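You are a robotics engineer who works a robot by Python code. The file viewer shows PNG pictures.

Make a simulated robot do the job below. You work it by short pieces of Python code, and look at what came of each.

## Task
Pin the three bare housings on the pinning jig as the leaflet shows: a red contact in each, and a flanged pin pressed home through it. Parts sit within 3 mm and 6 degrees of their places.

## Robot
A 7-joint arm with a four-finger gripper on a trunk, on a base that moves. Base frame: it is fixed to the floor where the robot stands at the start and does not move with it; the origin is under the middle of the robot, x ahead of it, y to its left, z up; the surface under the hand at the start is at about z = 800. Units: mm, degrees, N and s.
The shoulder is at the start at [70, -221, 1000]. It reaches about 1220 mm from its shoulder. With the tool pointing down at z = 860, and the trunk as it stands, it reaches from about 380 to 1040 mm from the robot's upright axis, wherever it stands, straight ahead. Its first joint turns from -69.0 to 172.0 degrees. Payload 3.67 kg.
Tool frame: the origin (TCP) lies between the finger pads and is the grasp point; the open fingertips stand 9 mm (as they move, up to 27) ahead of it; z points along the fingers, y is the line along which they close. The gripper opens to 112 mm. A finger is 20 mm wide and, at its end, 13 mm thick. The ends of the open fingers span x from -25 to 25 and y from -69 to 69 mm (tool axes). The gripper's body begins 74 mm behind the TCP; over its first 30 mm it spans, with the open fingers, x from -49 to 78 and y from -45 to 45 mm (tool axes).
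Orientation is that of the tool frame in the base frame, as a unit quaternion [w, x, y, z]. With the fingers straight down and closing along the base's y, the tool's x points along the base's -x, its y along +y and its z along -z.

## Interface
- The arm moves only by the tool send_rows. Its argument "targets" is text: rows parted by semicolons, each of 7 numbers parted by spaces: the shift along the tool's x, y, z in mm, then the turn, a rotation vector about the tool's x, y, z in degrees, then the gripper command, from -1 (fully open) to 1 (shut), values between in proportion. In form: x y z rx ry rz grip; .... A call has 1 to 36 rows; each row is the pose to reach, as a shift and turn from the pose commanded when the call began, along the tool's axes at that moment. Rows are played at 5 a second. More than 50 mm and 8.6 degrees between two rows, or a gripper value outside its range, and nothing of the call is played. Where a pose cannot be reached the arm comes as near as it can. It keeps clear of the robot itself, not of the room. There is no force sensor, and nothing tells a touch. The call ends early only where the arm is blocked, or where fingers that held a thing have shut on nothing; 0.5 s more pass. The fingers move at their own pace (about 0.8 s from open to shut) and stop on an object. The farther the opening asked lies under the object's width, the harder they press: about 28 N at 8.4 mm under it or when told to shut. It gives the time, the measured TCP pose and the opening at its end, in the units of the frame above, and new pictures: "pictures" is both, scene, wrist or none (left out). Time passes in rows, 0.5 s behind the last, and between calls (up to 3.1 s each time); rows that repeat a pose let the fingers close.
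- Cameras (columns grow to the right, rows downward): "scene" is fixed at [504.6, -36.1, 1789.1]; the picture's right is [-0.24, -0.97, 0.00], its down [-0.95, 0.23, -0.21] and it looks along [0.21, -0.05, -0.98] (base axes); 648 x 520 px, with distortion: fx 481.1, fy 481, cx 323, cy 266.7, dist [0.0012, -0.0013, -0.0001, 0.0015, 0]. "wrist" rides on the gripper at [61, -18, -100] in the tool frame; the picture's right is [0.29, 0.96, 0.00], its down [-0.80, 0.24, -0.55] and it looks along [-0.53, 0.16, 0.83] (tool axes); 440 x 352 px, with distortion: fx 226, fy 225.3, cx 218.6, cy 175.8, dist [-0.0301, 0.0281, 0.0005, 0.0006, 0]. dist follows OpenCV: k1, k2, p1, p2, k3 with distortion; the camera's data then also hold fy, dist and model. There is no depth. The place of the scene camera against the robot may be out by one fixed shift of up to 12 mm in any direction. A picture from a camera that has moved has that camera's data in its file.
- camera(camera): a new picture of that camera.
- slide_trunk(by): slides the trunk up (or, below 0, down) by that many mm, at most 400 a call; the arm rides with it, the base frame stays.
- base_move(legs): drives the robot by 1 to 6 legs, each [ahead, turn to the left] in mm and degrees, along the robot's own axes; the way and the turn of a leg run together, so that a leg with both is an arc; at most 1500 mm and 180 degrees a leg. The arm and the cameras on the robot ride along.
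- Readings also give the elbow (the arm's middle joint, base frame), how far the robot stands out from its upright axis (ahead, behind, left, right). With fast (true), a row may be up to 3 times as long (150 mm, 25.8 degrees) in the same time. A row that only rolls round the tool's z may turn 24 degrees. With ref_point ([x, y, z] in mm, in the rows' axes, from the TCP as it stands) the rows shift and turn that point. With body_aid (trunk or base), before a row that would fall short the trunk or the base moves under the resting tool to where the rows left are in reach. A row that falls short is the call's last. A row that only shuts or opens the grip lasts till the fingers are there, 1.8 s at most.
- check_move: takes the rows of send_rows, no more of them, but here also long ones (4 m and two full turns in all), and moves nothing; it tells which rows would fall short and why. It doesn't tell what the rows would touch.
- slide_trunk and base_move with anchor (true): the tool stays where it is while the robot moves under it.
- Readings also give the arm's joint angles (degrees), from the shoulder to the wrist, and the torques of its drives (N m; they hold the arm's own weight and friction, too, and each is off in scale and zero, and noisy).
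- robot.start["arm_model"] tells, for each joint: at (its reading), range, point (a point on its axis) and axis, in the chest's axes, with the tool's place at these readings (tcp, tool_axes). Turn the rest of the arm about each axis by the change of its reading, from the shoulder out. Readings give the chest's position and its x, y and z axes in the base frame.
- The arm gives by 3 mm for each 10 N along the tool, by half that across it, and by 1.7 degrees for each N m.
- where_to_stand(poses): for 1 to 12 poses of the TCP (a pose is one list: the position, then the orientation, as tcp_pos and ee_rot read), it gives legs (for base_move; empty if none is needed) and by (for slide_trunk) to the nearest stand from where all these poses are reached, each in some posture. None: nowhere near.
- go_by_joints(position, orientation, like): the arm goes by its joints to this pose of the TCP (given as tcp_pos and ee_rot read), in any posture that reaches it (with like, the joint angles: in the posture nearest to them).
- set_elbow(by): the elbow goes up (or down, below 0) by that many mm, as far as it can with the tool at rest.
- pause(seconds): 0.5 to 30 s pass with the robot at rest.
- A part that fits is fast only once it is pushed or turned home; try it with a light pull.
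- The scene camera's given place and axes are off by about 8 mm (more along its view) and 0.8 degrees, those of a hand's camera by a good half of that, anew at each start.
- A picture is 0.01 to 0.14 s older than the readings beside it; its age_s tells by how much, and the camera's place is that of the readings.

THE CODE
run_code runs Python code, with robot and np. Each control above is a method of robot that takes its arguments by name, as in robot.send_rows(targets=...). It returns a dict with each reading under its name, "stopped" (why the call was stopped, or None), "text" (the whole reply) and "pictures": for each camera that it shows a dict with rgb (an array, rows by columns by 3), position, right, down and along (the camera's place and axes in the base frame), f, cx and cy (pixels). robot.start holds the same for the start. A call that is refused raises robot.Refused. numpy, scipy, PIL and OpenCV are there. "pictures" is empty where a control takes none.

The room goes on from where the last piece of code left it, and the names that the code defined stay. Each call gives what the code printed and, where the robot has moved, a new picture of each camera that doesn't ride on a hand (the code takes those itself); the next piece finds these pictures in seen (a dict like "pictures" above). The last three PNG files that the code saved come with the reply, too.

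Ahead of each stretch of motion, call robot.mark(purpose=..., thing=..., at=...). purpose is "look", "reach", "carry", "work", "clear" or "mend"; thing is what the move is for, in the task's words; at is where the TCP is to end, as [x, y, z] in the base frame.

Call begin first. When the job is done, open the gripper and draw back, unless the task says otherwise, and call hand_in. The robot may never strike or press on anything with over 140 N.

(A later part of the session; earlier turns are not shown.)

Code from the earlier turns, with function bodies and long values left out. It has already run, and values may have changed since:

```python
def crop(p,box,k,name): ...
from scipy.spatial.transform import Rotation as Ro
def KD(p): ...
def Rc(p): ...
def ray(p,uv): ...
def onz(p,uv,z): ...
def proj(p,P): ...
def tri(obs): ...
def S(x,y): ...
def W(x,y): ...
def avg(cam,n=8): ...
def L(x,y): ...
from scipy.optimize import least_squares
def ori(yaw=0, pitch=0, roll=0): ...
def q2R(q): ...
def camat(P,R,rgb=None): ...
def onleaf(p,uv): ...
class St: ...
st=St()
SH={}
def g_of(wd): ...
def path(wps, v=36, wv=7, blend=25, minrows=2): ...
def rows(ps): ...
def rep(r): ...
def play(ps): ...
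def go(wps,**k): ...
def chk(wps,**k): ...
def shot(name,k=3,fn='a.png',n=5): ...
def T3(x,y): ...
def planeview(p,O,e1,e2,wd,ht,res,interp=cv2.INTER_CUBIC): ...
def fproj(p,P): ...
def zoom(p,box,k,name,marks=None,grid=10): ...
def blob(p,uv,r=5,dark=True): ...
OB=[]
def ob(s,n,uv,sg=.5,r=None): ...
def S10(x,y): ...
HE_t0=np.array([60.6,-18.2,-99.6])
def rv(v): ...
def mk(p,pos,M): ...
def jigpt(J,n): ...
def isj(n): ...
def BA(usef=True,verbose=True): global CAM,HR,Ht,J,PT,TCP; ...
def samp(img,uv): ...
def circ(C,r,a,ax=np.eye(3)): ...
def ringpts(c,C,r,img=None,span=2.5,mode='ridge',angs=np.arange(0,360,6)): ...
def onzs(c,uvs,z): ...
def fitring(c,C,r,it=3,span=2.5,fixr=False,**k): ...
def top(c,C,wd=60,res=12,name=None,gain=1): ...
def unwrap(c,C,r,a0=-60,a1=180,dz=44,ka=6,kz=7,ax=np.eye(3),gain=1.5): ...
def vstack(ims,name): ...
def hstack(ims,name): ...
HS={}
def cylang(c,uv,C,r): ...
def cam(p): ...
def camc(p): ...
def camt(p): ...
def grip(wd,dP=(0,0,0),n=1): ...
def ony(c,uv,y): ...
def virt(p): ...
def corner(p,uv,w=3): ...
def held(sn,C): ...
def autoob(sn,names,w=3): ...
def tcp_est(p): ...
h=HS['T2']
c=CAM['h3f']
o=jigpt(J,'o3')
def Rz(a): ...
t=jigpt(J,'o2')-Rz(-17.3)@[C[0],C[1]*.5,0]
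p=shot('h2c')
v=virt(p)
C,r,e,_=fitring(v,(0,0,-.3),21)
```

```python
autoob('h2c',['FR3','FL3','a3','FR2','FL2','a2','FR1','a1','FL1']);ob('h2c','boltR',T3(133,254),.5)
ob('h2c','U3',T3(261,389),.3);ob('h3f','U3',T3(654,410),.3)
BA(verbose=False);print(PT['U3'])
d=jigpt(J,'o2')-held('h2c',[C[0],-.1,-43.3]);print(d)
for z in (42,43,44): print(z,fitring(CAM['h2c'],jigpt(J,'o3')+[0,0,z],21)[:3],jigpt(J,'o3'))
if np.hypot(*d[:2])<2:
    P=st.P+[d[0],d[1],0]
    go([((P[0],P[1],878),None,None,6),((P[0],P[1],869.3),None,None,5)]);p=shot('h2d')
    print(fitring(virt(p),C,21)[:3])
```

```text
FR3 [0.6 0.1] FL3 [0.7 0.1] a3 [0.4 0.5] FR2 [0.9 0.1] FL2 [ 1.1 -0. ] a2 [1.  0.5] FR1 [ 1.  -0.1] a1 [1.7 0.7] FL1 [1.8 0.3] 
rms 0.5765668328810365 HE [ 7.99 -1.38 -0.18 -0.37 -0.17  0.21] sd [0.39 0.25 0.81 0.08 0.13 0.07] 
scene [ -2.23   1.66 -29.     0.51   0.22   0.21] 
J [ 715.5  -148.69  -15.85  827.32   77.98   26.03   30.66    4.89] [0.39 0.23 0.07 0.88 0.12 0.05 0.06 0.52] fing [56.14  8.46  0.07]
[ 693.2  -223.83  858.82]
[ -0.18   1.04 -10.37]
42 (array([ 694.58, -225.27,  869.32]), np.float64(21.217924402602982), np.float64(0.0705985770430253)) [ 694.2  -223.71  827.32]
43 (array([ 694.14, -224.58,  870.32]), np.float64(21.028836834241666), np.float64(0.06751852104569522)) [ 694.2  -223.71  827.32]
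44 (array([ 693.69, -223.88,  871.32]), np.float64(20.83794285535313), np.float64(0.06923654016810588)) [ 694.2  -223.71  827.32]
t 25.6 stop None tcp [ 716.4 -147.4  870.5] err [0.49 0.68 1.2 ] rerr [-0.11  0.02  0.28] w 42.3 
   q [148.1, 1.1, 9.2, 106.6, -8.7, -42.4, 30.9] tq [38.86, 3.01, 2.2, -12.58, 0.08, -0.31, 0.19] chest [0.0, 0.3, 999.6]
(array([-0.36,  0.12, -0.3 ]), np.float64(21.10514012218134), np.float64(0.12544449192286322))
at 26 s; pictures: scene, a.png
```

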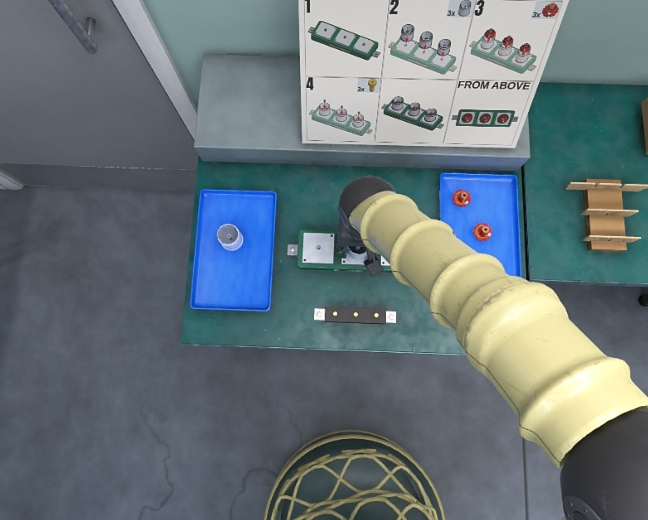

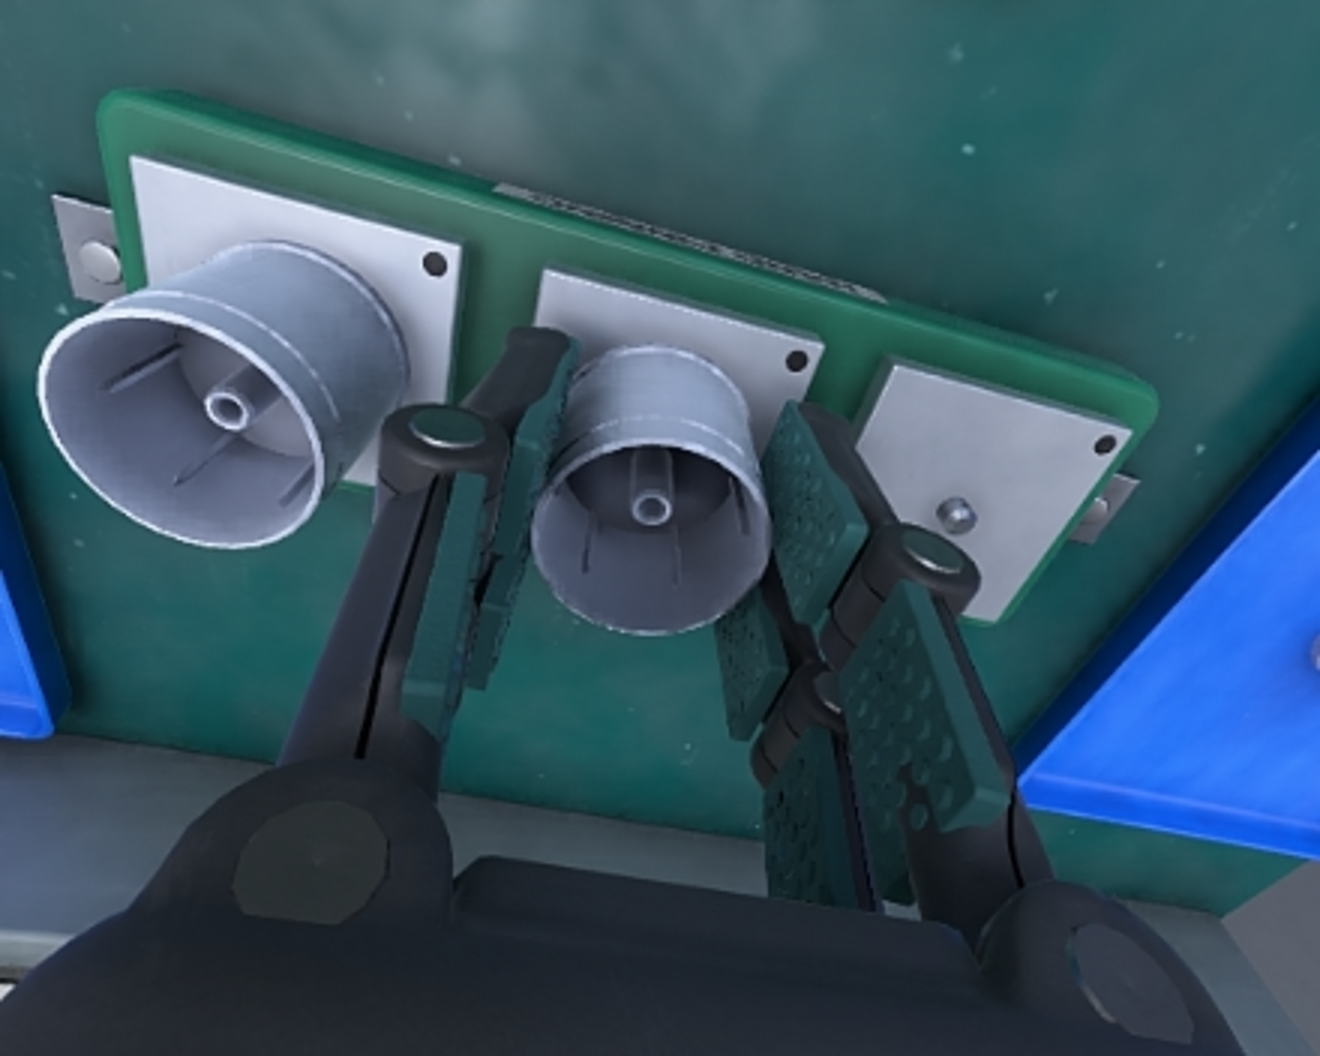

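```python
autoob('h2d',['FR3','FL3','a3','FR2','FL2','a2','FR1','a1','FL1','BL1']);ob('h2d','U3',T3(227,409),.3)
robot.mark(purpose='clear',thing='bare housing',at=[st.P[0],st.P[1],912])
grip(60)
h=HS['T1']+[-.3,-.1,0]
robot.mark(purpose='reach',thing='bare housing',at=[h[0],h[1],846])
go([((st.P[0],st.P[1],918),None,None,20),((h[0]-3,h[1]-10,905),ori(-8),None),((h[0],h[1],885),None,None,18),((h[0],h[1],846),None,None,16)]); p=shot('h1a')
print(fitring(cam(p),h,21)[:3],fitring(virt(p),(0,0,-.3),21)[:3])
```

```text
FR3 [ 2.7 -1.1] FL3 [ 1.5 -1.4] a3 [ 1.4 -1.1] FR2 [ 1.6 -1.3] FL2 [ 1.3 -1.3] a2 [ 1.1 -0.9] FR1 [ 0.8 -1.5] a1 [ 1.2 -0.9] FL1 [ 0.8 -1. ] BL1 [ 0.8 -0.8] 
t 26.1 stop None tcp [ 716.1 -147.4  868.5] err [ 0.19  0.68 -0.8 ] rerr [-0.11  0.02  0.28] w 60.5 
   q [148.1, 1.1, 9.2, 106.7, -8.7, -42.2, 30.9] tq [39.17, 2.76, 1.83, -13.74, -0.06, -0.37, 0.05] chest [0.0, 0.4, 999.5]
t 29.5 stop None tcp [801.7  93.2 845.1] err [-0.33 -1.42 -0.9 ] rerr [-0.1   0.24  0.09] w 60.5 
   q [135.6, -13.8, 19.9, 82.4, -5.6, -52.0, 35.1] tq [47.09, 13.78, 1.26, -14.74, -0.07, -0.15, 0.1] chest [0.2, 0.5, 1000.2]
(array([801.54,  94.64, 845.3 ]), np.float64(21.16758124600048), np.float64(0.07502820609262173)) (array([-0.76,  0.26, -0.3 ]), np.float64(21.168499568577833), np.float64(0.08326788273765118))
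at 29 s; pictures: scene, a.png
```

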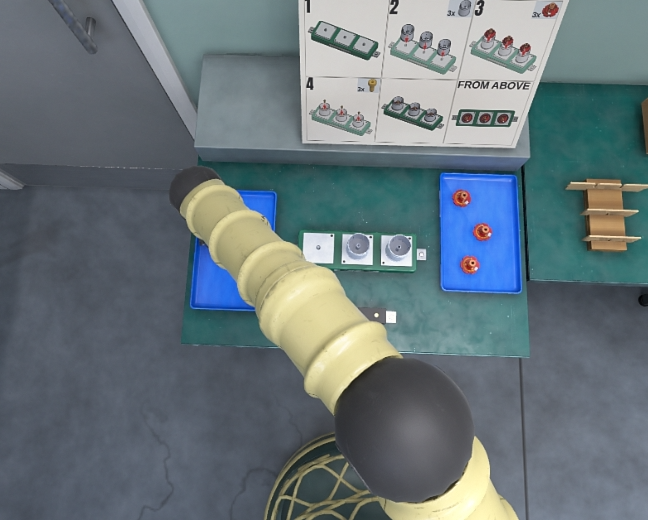

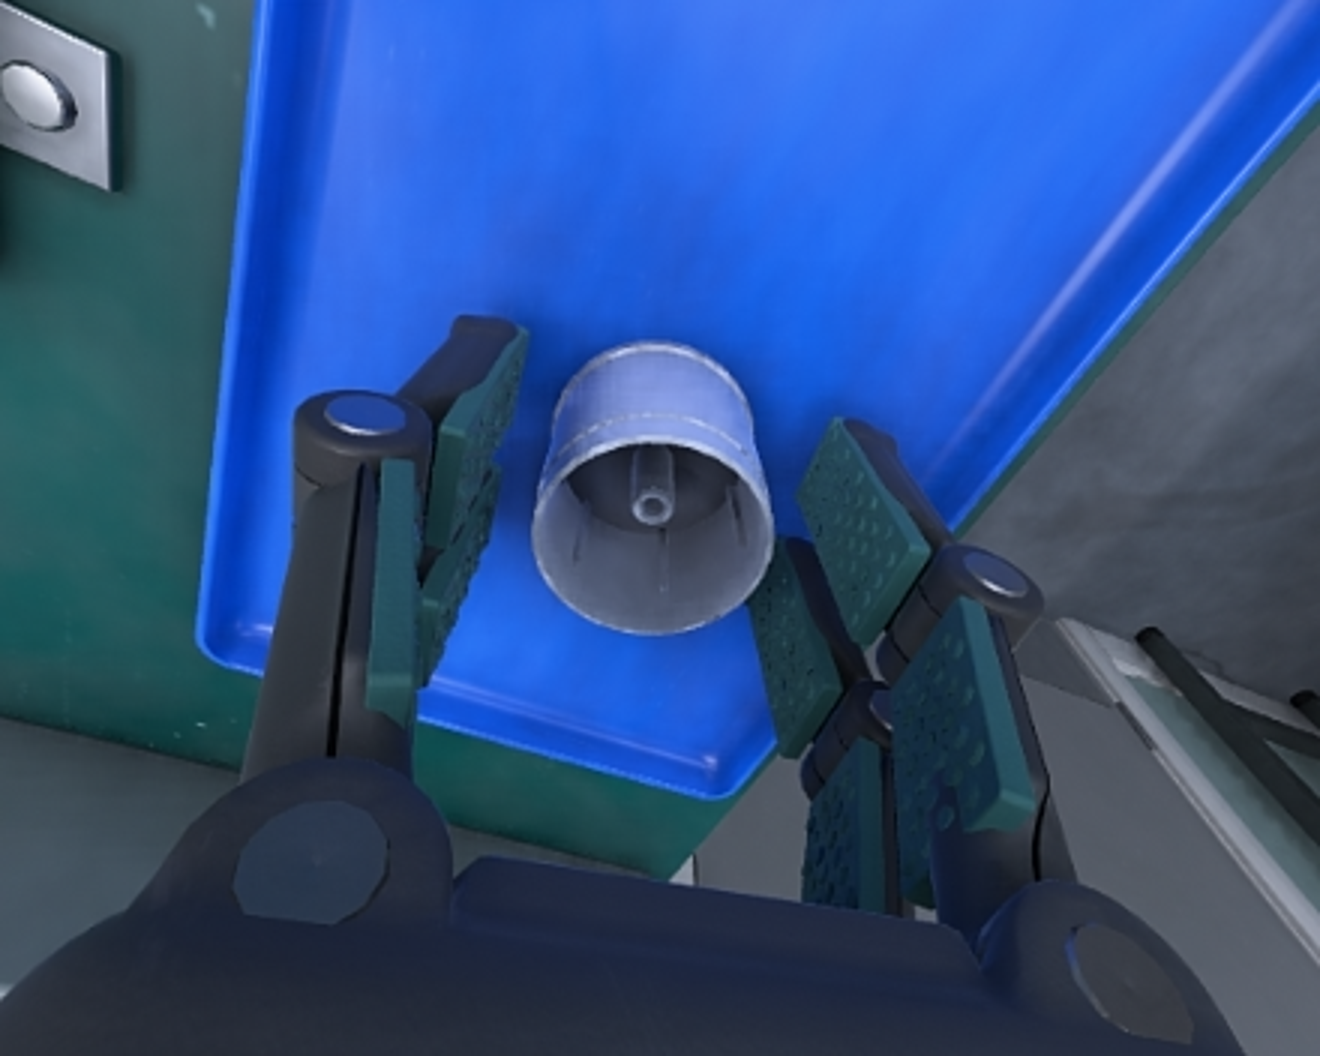

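```python
ob('h1a','T1',T3(652,505),.3);ob('h1a','e1',T3(109,50),.7);ob('h1a','e2',T3(111,191),.7);ob('h1a','boltL',T3(31,95),.7)
grip(36.5); p=shot('h1b',fn=None);v=virt(p);C,r,e,_=fitring(v,(0,0,-.3),21);print(C,r,e)
t=jigpt(J,'o1')-Rz(-8)@[C[0],0,0]+[0,.6,0]
robot.mark(purpose='carry',thing='bare housing',at=[t[0],t[1],870])
go([((h[0],h[1],895),None,None,22),((t[0],t[1]+15,895),ori(-8.3),None),((t[0],t[1],882),None,None,14)]);p=shot('h1c')
v=virt(p);C,r,e,_=fitring(v,(0,0,-.3),21);print(C,r,e)
print(fitring(v,C+[0,0,-43],22.9,span=1.5,fixr=True,mode='valley',angs=np.arange(150,250,4))[:3])
unwrap(v,C,19.5,-100,140).save('b.png')
```

```text
t 30.5 stop None tcp [801.3  93.1 845.2] err [-0.73 -1.52 -0.8 ] rerr [-0.1   0.24  0.09] w 43.0 
   q [135.7, -13.8, 19.9, 82.5, -5.6, -52.1, 35.0] tq [45.98, 14.31, 0.91, -15.18, -0.01, -0.16, 0.07] chest [0.0, 0.5, 1000.2]
[-0.13  0.41 -0.3 ] 20.798043899974978 0.22600835921024043
t 32.8 stop None tcp [738.1 -74.1 882.8] err [ 1.17 -1.    0.8 ] rerr [ 0.24  0.1  -0.19] w 42.4 
   q [146.1, -1.6, 15.1, 101.2, -9.6, -45.9, 28.6] tq [41.86, 6.34, 2.25, -13.82, 0.0, -0.26, 0.08] chest [-0.1, 0.4, 1000.1]
[ 0.47  0.44 -0.3 ] 21.34503475737701 0.11859738564204392
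(array([ -1.  ,   0.07, -43.3 ]), np.float64(22.9), np.float64(0.07989156630341832))
at 33 s; pictures: scene, a.png, b.png
```

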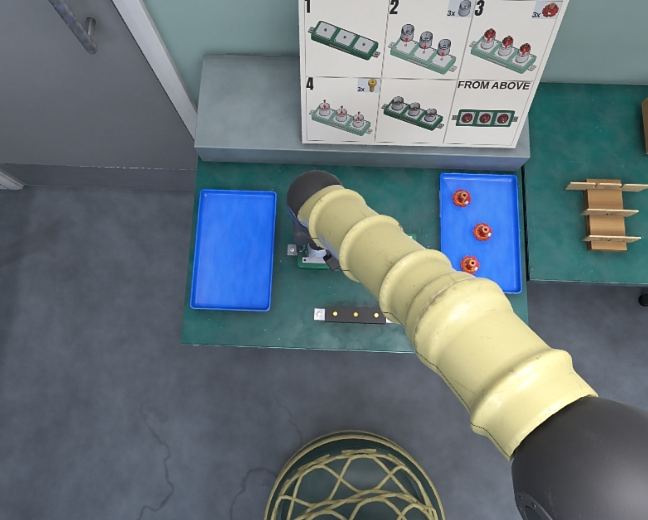

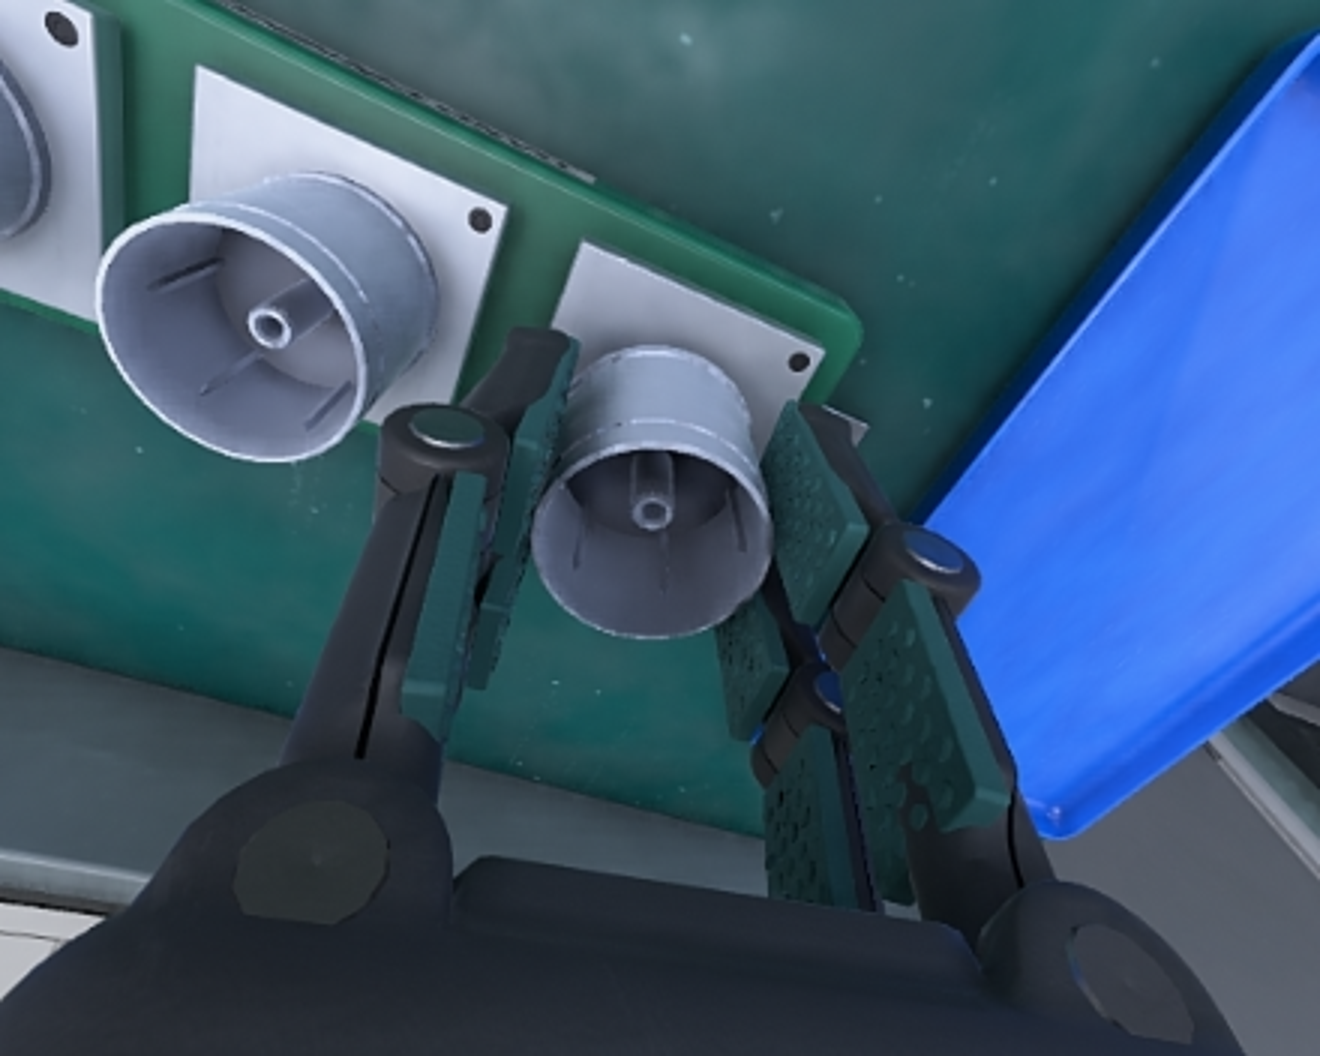

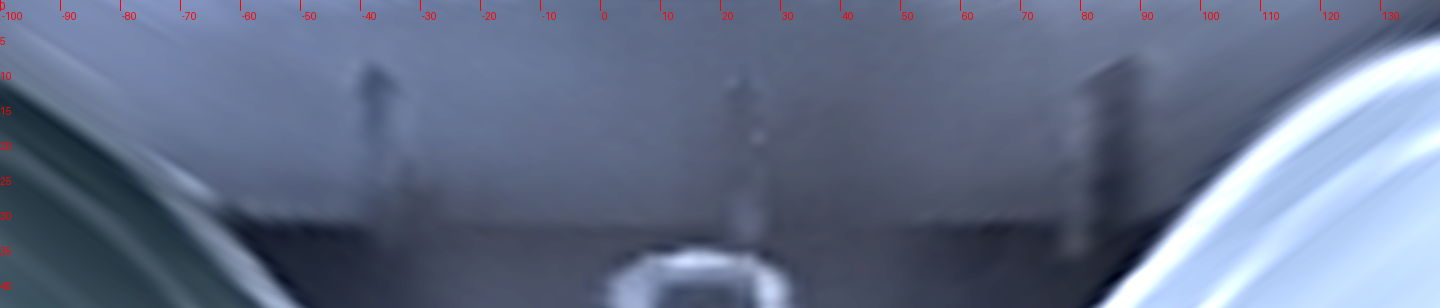

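```python
autoob('h1c',['a3','FR2','FL2','a2','FR1','a1','FL1'])
BA(verbose=False)
d=jigpt(J,'o1')-held('h1c',[0,.2,-42.5]);print(d)
for z in (42,43,44): print(z,fitring(CAM['h1c'],jigpt(J,'o2')+[0,0,z],21)[:3],jigpt(J,'o2'))
if np.hypot(*d[:2])<2:
    P=st.P+[d[0],d[1],0]
    go([((P[0],P[1],878),ori(-9),None,6),((P[0],P[1],868.8),None,None,5)]);p=shot('h1d')
    print(fitring(virt(p),C,21)[:3])
    unwrap(CAM['h1c'],fitring(CAM['h1c'],jigpt(J,'o2')+[0,0,43],21)[0],19.5,-180,60).save('b.png')
```

```text
a3 [ 0.5 -1.3] FR2 [ 2.5 -1.3] FL2 [ 1.4 -1.6] a2 [ 1.6 -1.3] FR1 [ 1.6 -1.8] a1 [ 1.5 -1.5] FL1 [ 1.4 -1.8] 
rms 0.6280419432144791 HE [ 7.66 -1.41 -0.04 -0.39 -0.11  0.17] sd [0.37 0.23 0.82 0.07 0.12 0.06] 
scene [ -2.66   3.99 -29.83   0.37   0.2    0.23] 
J [ 715.47 -148.41  -15.78  826.89   78.05   26.02   30.67    4.89] [0.35 0.2  0.06 0.86 0.11 0.05 0.05 0.52] fing [55.99  8.36  0.11]
[ -1.41   0.59 -13.2 ]
42 (array([ 716.04, -149.08,  868.89]), np.float64(21.124730007402608), np.float64(0.04684730762041056)) [ 715.47 -148.41  826.89]
43 (array([ 715.61, -148.5 ,  869.89]), np.float64(20.93681086445876), np.float64(0.04107637785719476)) [ 715.47 -148.41  826.89]
44 (array([ 715.18, -147.92,  870.89]), np.float64(20.750581872103165), np.float64(0.04701656435329582)) [ 715.47 -148.41  826.89]
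t 34.0 stop None tcp [735.9 -72.8 869.8] err [ 0.39 -0.29  1.  ] rerr [0.12 0.11 0.17] w 42.4 
   q [145.4, -2.0, 14.9, 101.7, -9.5, -44.6, 29.1] tq [39.74, 5.59, 3.56, -13.2, 0.3, -0.11, 0.07] chest [-0.2, 0.3, 1000.0]
(array([ 0.21,  0.55, -0.3 ]), np.float64(21.523600402047943), np.float64(0.19894615333408083))
at 34 s; pictures: scene, a.png, b.png
```

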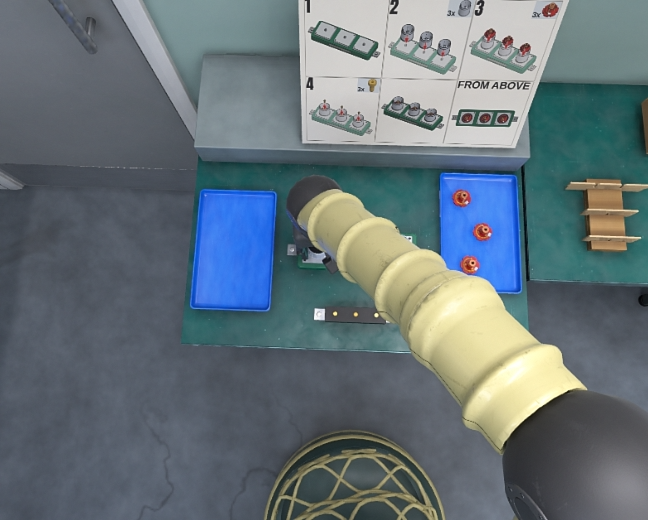

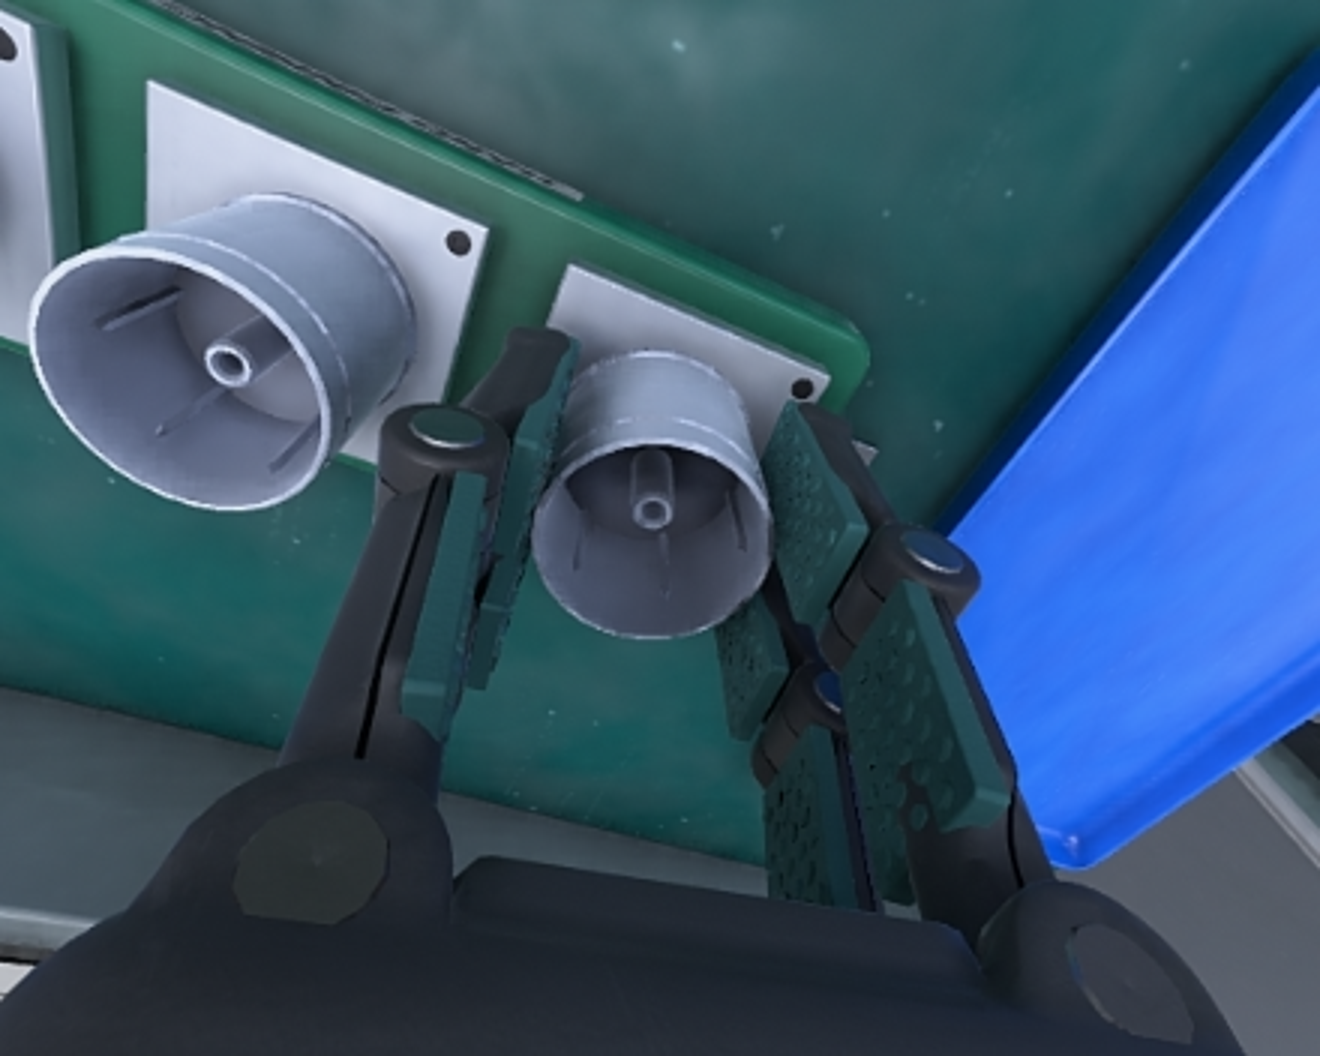

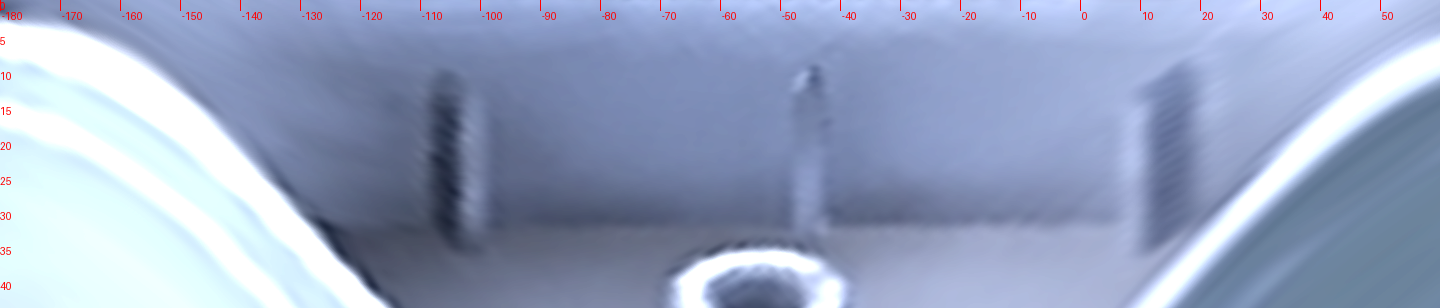

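```python
robot.mark(purpose='clear',thing='bare housing',at=[st.P[0],st.P[1],912])
grip(58);p=shot('h1e')
def locate(sn,names,w=3,verbose=True):
    # pose of the camera against the jig, with the arm's pose as a prior
    p=SH[sn];P0,R0_=tcp_est(p);n0=len(OB)
    if names: autoob(sn,names,w)
    os_=[o for o in OB if o[0]==sn and (isj(o[1]) or o[1] in PT)]
    X=np.array([jigpt(J,o[1]) if isj(o[1]) else PT[o[1]] for o in os_])
    def cc(x):
        R=rv(x[3:])@R0_;return mk(p,P0+x[:3]+R@Ht,R@HR)
    s=least_squares(lambda x:np.r_[((fproj(cc(x),X)-[o[2] for o in os_])/np.array([o[3] for o in os_])[:,None]).ravel(),x[:3]/.8,x[3:]/.12],np.zeros(6),loss='soft_l1')
    CAM[sn]=cc(s.x);TCP[sn]=(P0+s.x[:3],rv(s.x[3:])@R0_);print(sn,'tcp',TCP[sn][0],'vs cmd',TCP[sn][0]-p['Pc'],Ro.from_matrix(TCP[sn][1]@p['Rcmd'].T).as_rotvec(degrees=True),'rms',np.sqrt(np.mean(s.fun**2)).round(2))
    return CAM[sn]
c=locate('h1e',['FR2','FL2','a2','FR1','a1','FL1'])
for z in (42,43,44,45): print(z,fitring(c,jigpt(J,'o1')+[0,0,z],21)[:3],jigpt(J,'o1'))
```

```text
t 34.7 stop None tcp [734.9 -72.8 869.8] err [-0.61 -0.29  1.  ] rerr [0.12 0.11 0.17] w 57.6 
   q [145.4, -2.0, 14.9, 101.8, -9.5, -44.6, 29.1] tq [41.34, 6.62, 2.1, -13.33, 0.03, -0.13, 0.18] chest [-0.1, 0.4, 1000.0]
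FR2 [0.4 0.3] FL2 [-0.  -0.2] a2 [-0.1  0.1] FR1 [ 0.3 -0.2] a1 [0.3 0.4] FL1 [0.3 0. ] 
h1e tcp [735.54 -72.86 869.04] vs cmd [ 0.03 -0.34  0.24] [-0.01  0.05  0.04] rms 0.47
42 (array([737.63, -72.59, 868.89]), np.float64(21.26790942623722), np.float64(0.09328275210903314)) [736.7  -73.31 826.89]
43 (array([736.9 , -72.68, 869.89]), np.float64(21.054603334460264), np.float64(0.09673132841339438)) [736.7  -73.31 826.89]
44 (array([736.18, -72.77, 870.89]), np.float64(20.84167318469662), np.float64(0.09299336595364238)) [736.7  -73.31 826.89]
45 (array([735.45, -72.86, 871.89]), np.float64(20.631558133568063), np.float64(0.0939957638700264)) [736.7  -73.31 826.89]
at 35 s; pictures: scene, a.png
```

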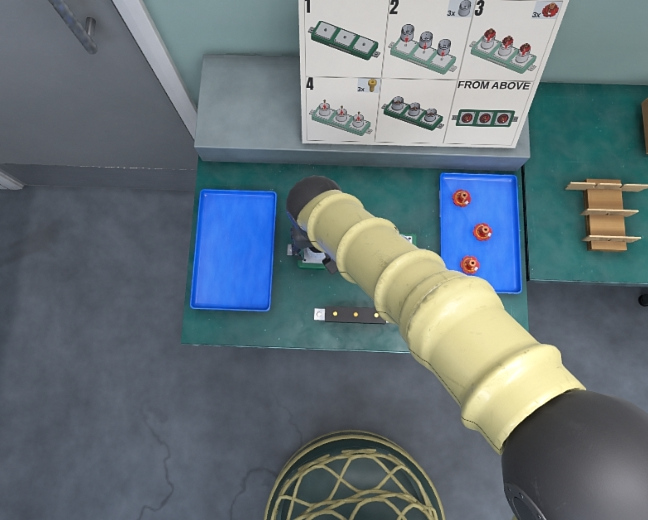

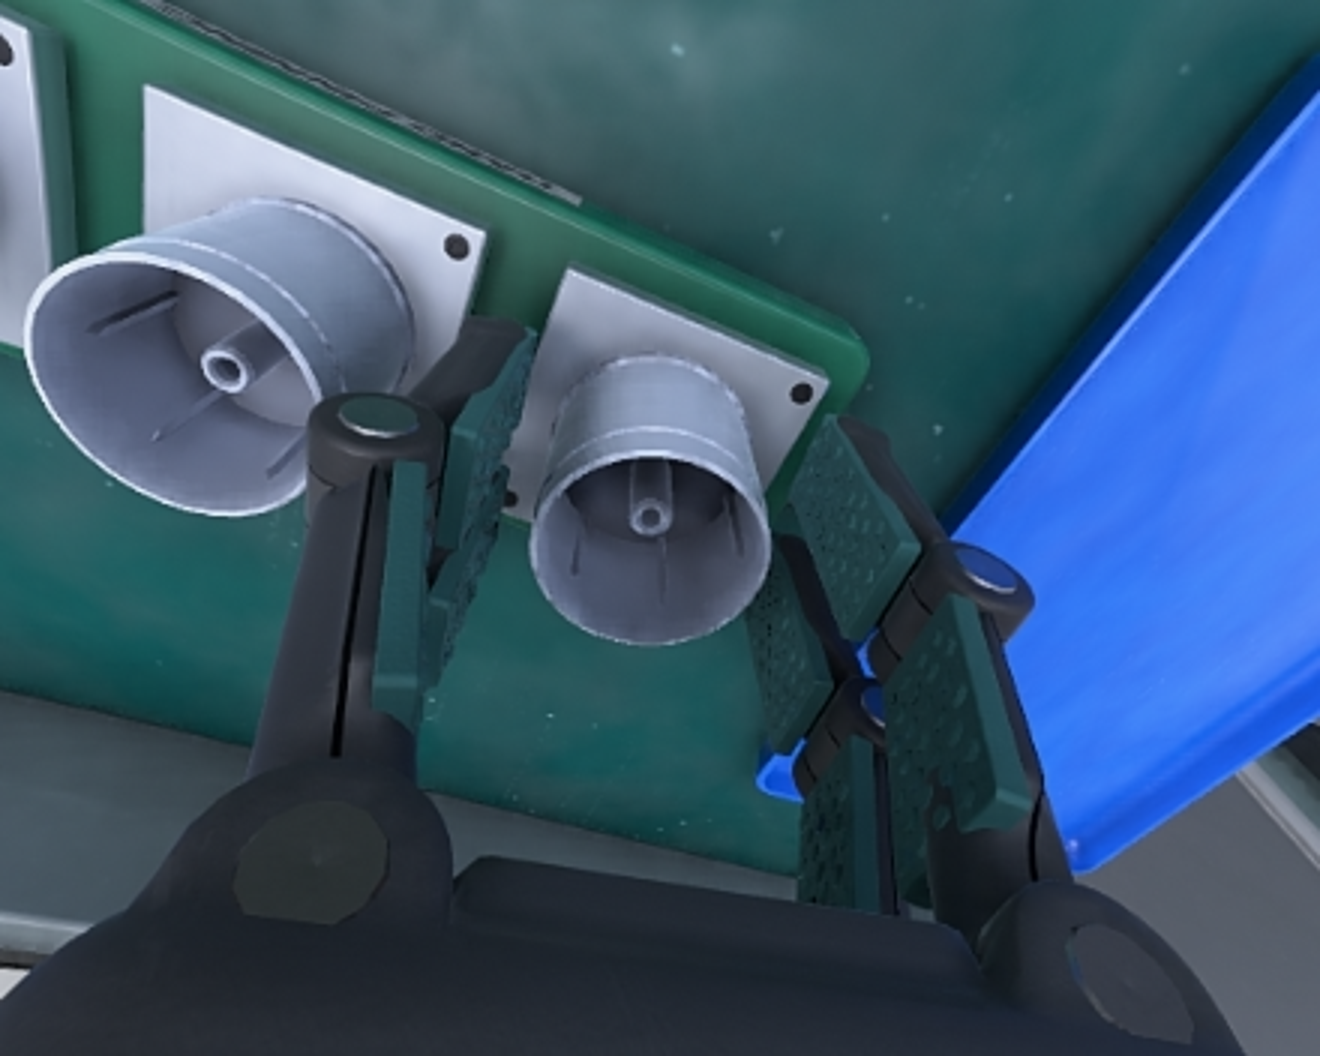

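```python
def S9(x,y): return (440+(x+.5)/9-.5,180+(y+.5)/9-.5)
for n,uv in [('c1',(240,203)),('c2',(445,491)),('c3',(324,799))]:
    d=onz(CAM['sc'],S9(*uv),809)-PT[n];print(n,PT[n],np.degrees(np.arctan2(d[1],d[0])),np.hypot(*d[:2]))
zoom(SH['h3d'],(395,0,440,45),16,'b.png')
t=PT['c3']+Rz(15)@[17,0,0]
robot.mark(purpose='reach',thing='red contact',at=[t[0],t[1],848])
go([((st.P[0],st.P[1],920),None,None,20),((t[0]+10,t[1]+50,920),ori(15),g_of(32)),((t[0],t[1],880),None,None,20)]);p=shot('c3a')
```

```text
c1 [ 775.12 -389.16  825.17] -153.52629781571838 14.010161116752565
c2 [ 694.62 -409.07  825.49] -129.07324970335097 14.19054661625647
c3 [ 634.39 -362.97  827.5 ] -139.1122503947631 13.942889541177546
t 38.3 stop None tcp [ 651.5 -358.6  879.8] err [ 0.69 -0.03 -0.2 ] rerr [0.23 0.03 0.17] w 32.1 
   q [156.0, 22.9, 0.1, 114.1, -30.2, -44.4, -2.2] tq [32.97, -13.27, 6.6, -12.45, 0.11, -0.16, 0.17] chest [0.0, 0.1, 999.2]
at 38 s; pictures: scene, b.png, a.png
```

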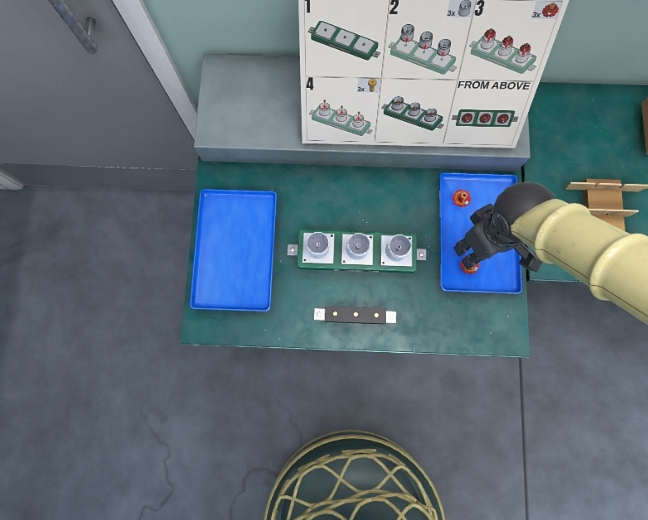

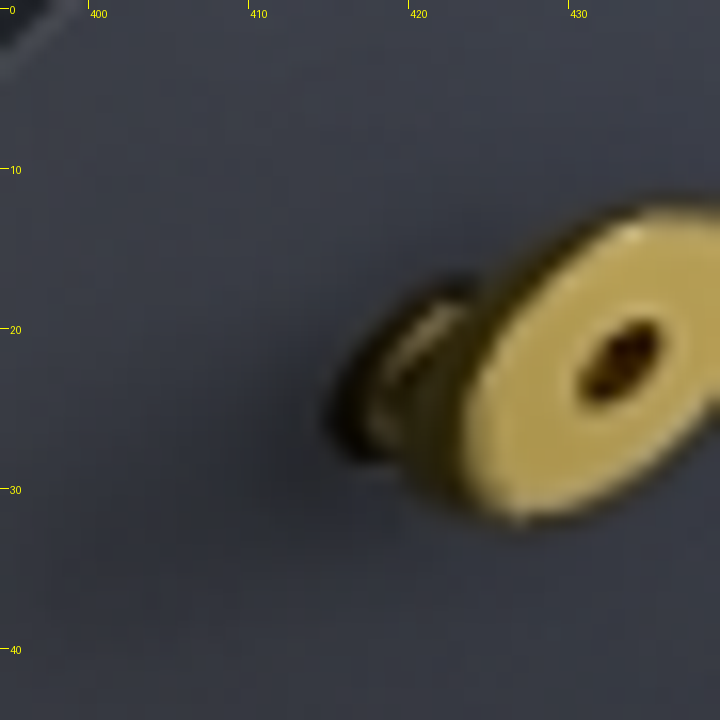

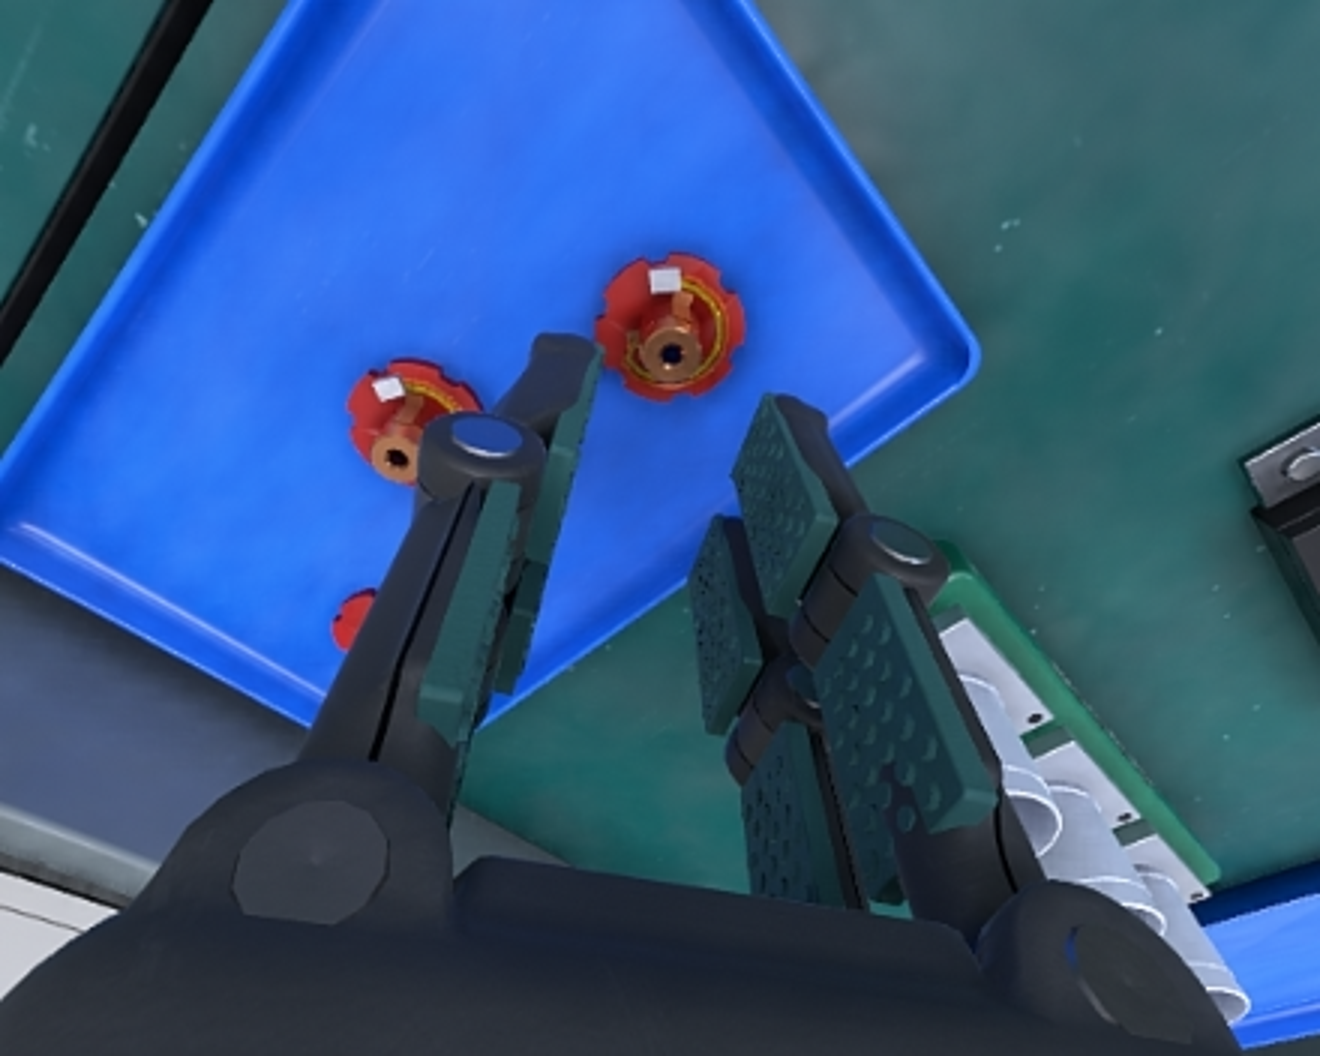

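```python
ob('c3a','c3',T3(672,355),.25,5.5);ob('c3a','c2',T3(397,458),.25,5);ob('c3a','a3',T3(1034,718),.4,3);ob('c3a','a2',T3(1125,817),.4,2.6);ob('c3a','FR3',T3(967,618),.6);ob('c3a','rbolt',T3(1306,466),1)
BA()
c=CAM['c3a'];s3=PT['c3']
zoom(p,(190,75,258,143),14,'a.png')
red=p['rgb'][...,0].astype(float)-p['rgb'][...,2]
for z in (802,805,808,811): print(fitring(c,[s3[0],s3[1],z],19,img=red,mode='fall')[:3])
print(fitring(c,s3,6.5,span=1.5,img=p['rgb'][...,1].astype(float),mode='fall')[:3],fitring(c,s3,2.5,span=1.2,img=p['rgb'][...,1].astype(float),mode='rise')[:3])
top(c,[s3[0],s3[1],808],50,18,'b.png')
ct=camt(p)
for uv,y in [((604,352),-16),((768,393),16),((730,474),16),((714,516),16),((687,584),16)]: print(ony(ct,T3(*uv),y),onz(ct,T3(*uv),26))
```

```text
rms 0.6175033749597927 HE [ 7.61 -1.38 -0.13 -0.37 -0.08  0.17] sd [0.37 0.22 0.81 0.06 0.12 0.06] 
scene [ -3.04   3.52 -29.98   0.4    0.18   0.22] 
J [ 715.43 -148.4   -15.78  826.99   78.04   26.01   30.66    4.87] [0.33 0.19 0.06 0.84 0.1  0.04 0.05 0.52] fing [55.99  8.32  0.11]
  out h1c FR2 [-1.32 -0.15]
  out s0 boltR [0.09 1.3 ]
fing res [ 0.02 -0.36  0.02 -0.48  0.08 -0.1  -0.08  0.36 -0.17  0.44  0.01 -0.08
  0.16 -0.11 -0.24 -0.  ]
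c3a [ 0.07  0.   -0.03 -0.05 -0.    0.05]
h1 [ 0.02  0.38 -0.31  0.09 -0.03 -0.02]
h1a [ 0.31  0.04  0.25 -0.02  0.    0.03]
h1c [ 0.66 -0.67  0.12  0.07 -0.06 -0.1 ]
h1e [-0.02 -0.07 -0.14 -0.05  0.01 -0.01]
h2a [ 0.37  0.05  0.21 -0.01 -0.01  0.02]
h2c [-0.24 -0.1  -0.8  -0.09  0.02  0.  ]
h2d [ 0.21 -0.51  0.59 -0.11 -0.    0.01]
h3a [-0.91  0.22 -0.23  0.01  0.05  0.02]
h3c [-0.7  -0.61  0.13 -0.01  0.07  0.1 ]
h3d [-0.24  0.12 -0.11 -0.02  0.06 -0.02]
h3e [ 0.   -0.04  0.17  0.04 -0.    0.02]
h3f [ 0.37  0.2  -0.07  0.05  0.02 -0.05]
j1 [-0.    0.21  0.04 -0.06 -0.03  0.02]
l1 [-0.16  0.51 -0.14  0.06  0.04  0.03]
s0 [ 0.01  0.03  0.24  0.08 -0.02  0.01]
{'L1': [829.1, -494.4, 878.8], 'L2': [869.6, -359.9, 882.7], 'L3': [937.8, -376.0, 992.4], 'L4': [899.0, -504.8, 995.1], 'L5': [834.3, -486.6, 884.5], 'L6': [941.4, -90.3, 873.4], 'L7': [906.1, -229.0, 881.7], 'T1': [801.1, 94.5, 833.4], 'T2': [731.7, 137.0, 833.7], 'T3': [700.3, 79.6, 833.4], 'U3': [693.5, -223.6, 858.4], 'boltL': [751.1, -21.4, 805.9], 'boltR': [679.3, -275.5, 806.2], 'c1': [775.1, -389.2, 825.2], 'c2': [694.6, -408.9, 824.7], 'c3': [634.2, -363.5, 825.7], 'e1': [742.6, -8.9, 802.3], 'e2': [765.2, -15.2, 802.2], 'k1': [603.9, 68.5, 794.8], 'k2': [734.5, 6.9, 799.0], 'k3': [676.4, 2.0, 799.2], 'k4': [649.4, 27.5, 809.5], 'k5': [701.8, -12.9, 798.7], 'pin1': [601.2, -74.4, 824.3], 'pin2': [590.4, -113.3, 825.3], 'pin3': [579.6, -151.5, 825.4], 'rbolt': [570.6, -181.7, 804.6]}
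(array([ 635.88, -362.36,  802.  ]), np.float64(19.81289702171551), np.float64(0.13400387605004127))
(array([ 635.12, -362.92,  805.  ]), np.float64(19.481661577265303), np.float64(0.13371580439356734))
(array([ 634.35, -363.48,  808.  ]), np.float64(19.145211083400362), np.float64(0.12779599552475318))
(array([ 633.59, -364.04,  811.  ]), np.float64(18.81434287912262), np.float64(0.13254369316082304))
(array([ 634.21, -363.45,  825.68]), np.float64(6.809111977064916), np.float64(0.1775982582289748)) (array([ 634.12, -363.53,  825.68]), np.float64(2.6061976143672476), np.float64(0.08701201275396153))
[ 22.23 -16.    30.44] [ 23.79 -16.12  26.  ]
[25.96 16.   22.81] [24.86 16.93 26.  ]
[ 5.47 16.   26.05] [ 5.49 15.99 26.  ]
[-5.03 16.   25.2 ] [-5.5  16.23 26.  ]
[-24.3   16.    24.53] [-25.4   16.42  26.  ]
at 38 s; pictures: a.png, b.png
```

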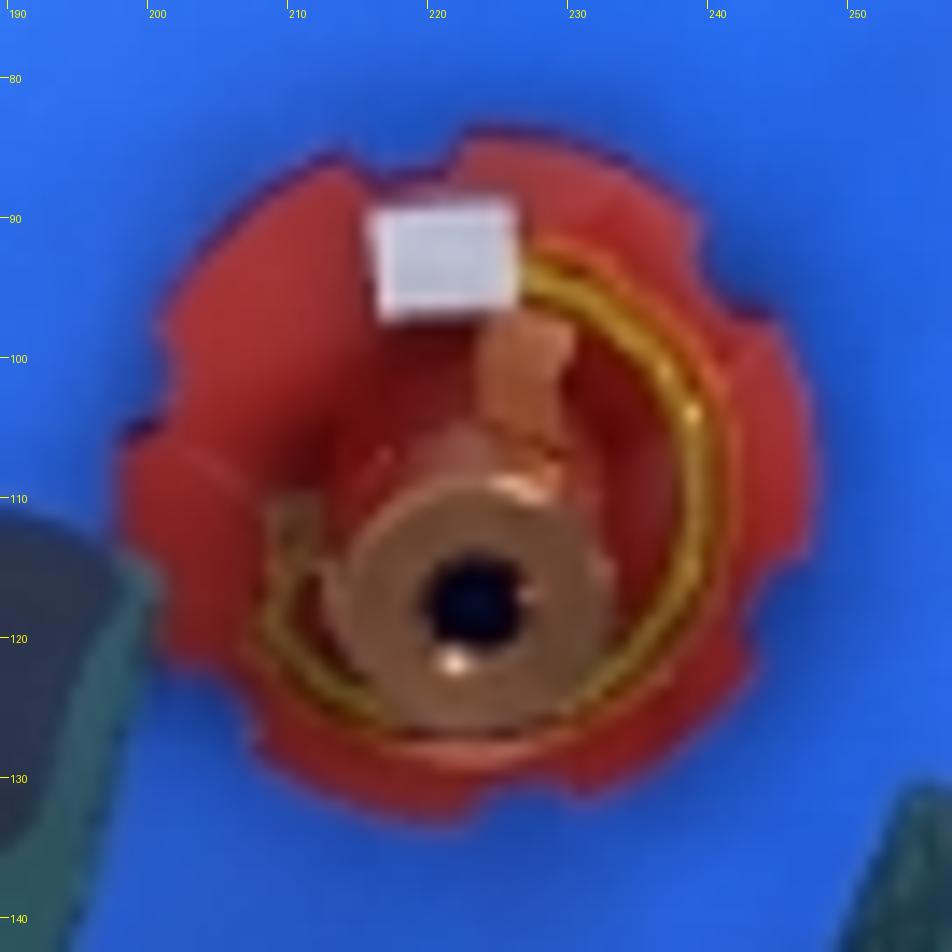

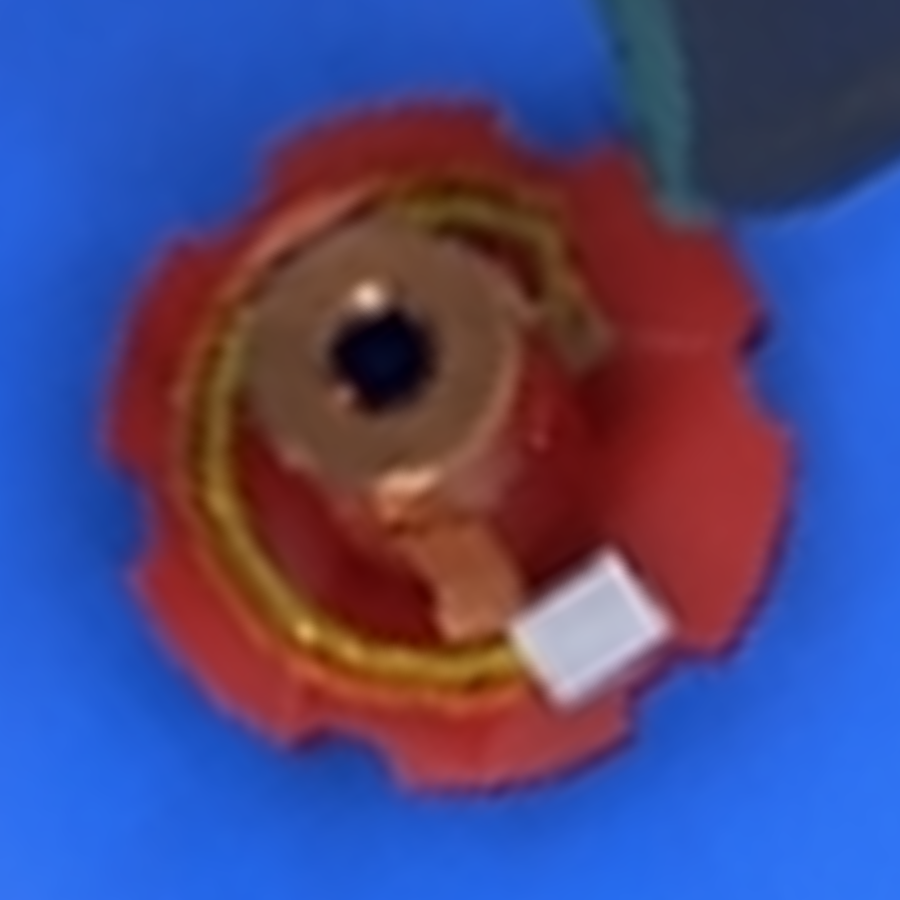

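```python
def notch(c,C,r=18.2,mask=None):
    red=c['rgb'][...,0].astype(float)-c['rgb'][...,2];a=np.arange(0,360,.5);v=samp(red,fproj(c,circ(C,r,a)))
    b=v>0;e=np.nonzero(b!=np.roll(b,1))[0];out=[]
    for i in range(len(e)):
        if not b[e[i]]:
            wd=(a[e[(i+1)%len(e)]]-a[e[i]])%360;out.append((round((a[e[i]]+wd/2-.25+180)%360-180,1),wd))
    return [(float(x),float(round(x%60,1)),float(y)) for x,y in out]
print(notch(c,[634.35,-363.48,808]))
t=PT['c3']+Rz(15)@[17,0,0]
go([((t[0],t[1],847.5),None,g_of(26),12)]);p=shot('c3b')
c=cam(p);uv=blob(p,fproj(c,PT['c3'])[0],7);print(uv,fproj(c,PT['c3']),onz(virt(p),uv,825.7-847.5))
```

```text
[(42.2, 42.2, 19.0), (101.8, 41.8, 18.0), (162.5, 42.5, 17.5), (-138.2, 41.8, 18.0), (-77.8, 42.2, 17.0), (-42.5, 17.5, 7.5), (-17.2, 42.8, 18.0)]
t 39.8 stop None tcp [ 650.2 -360.2  848.9] err [-0.37 -1.09  1.4 ] rerr [0.23 0.03 0.17] w 27.7 
   q [153.4, 22.5, -0.5, 114.9, -30.9, -40.8, -1.8] tq [33.92, -12.35, 5.92, -12.13, -0.04, -0.13, 0.11] chest [-0.2, 0.1, 999.2]
(np.float64(224.59700364851028), np.float64(137.77778882382768)) [[225.15 137.8 ]] [-17.06  -0.02 -21.8 ]
at 40 s; pictures: scene, a.png
```

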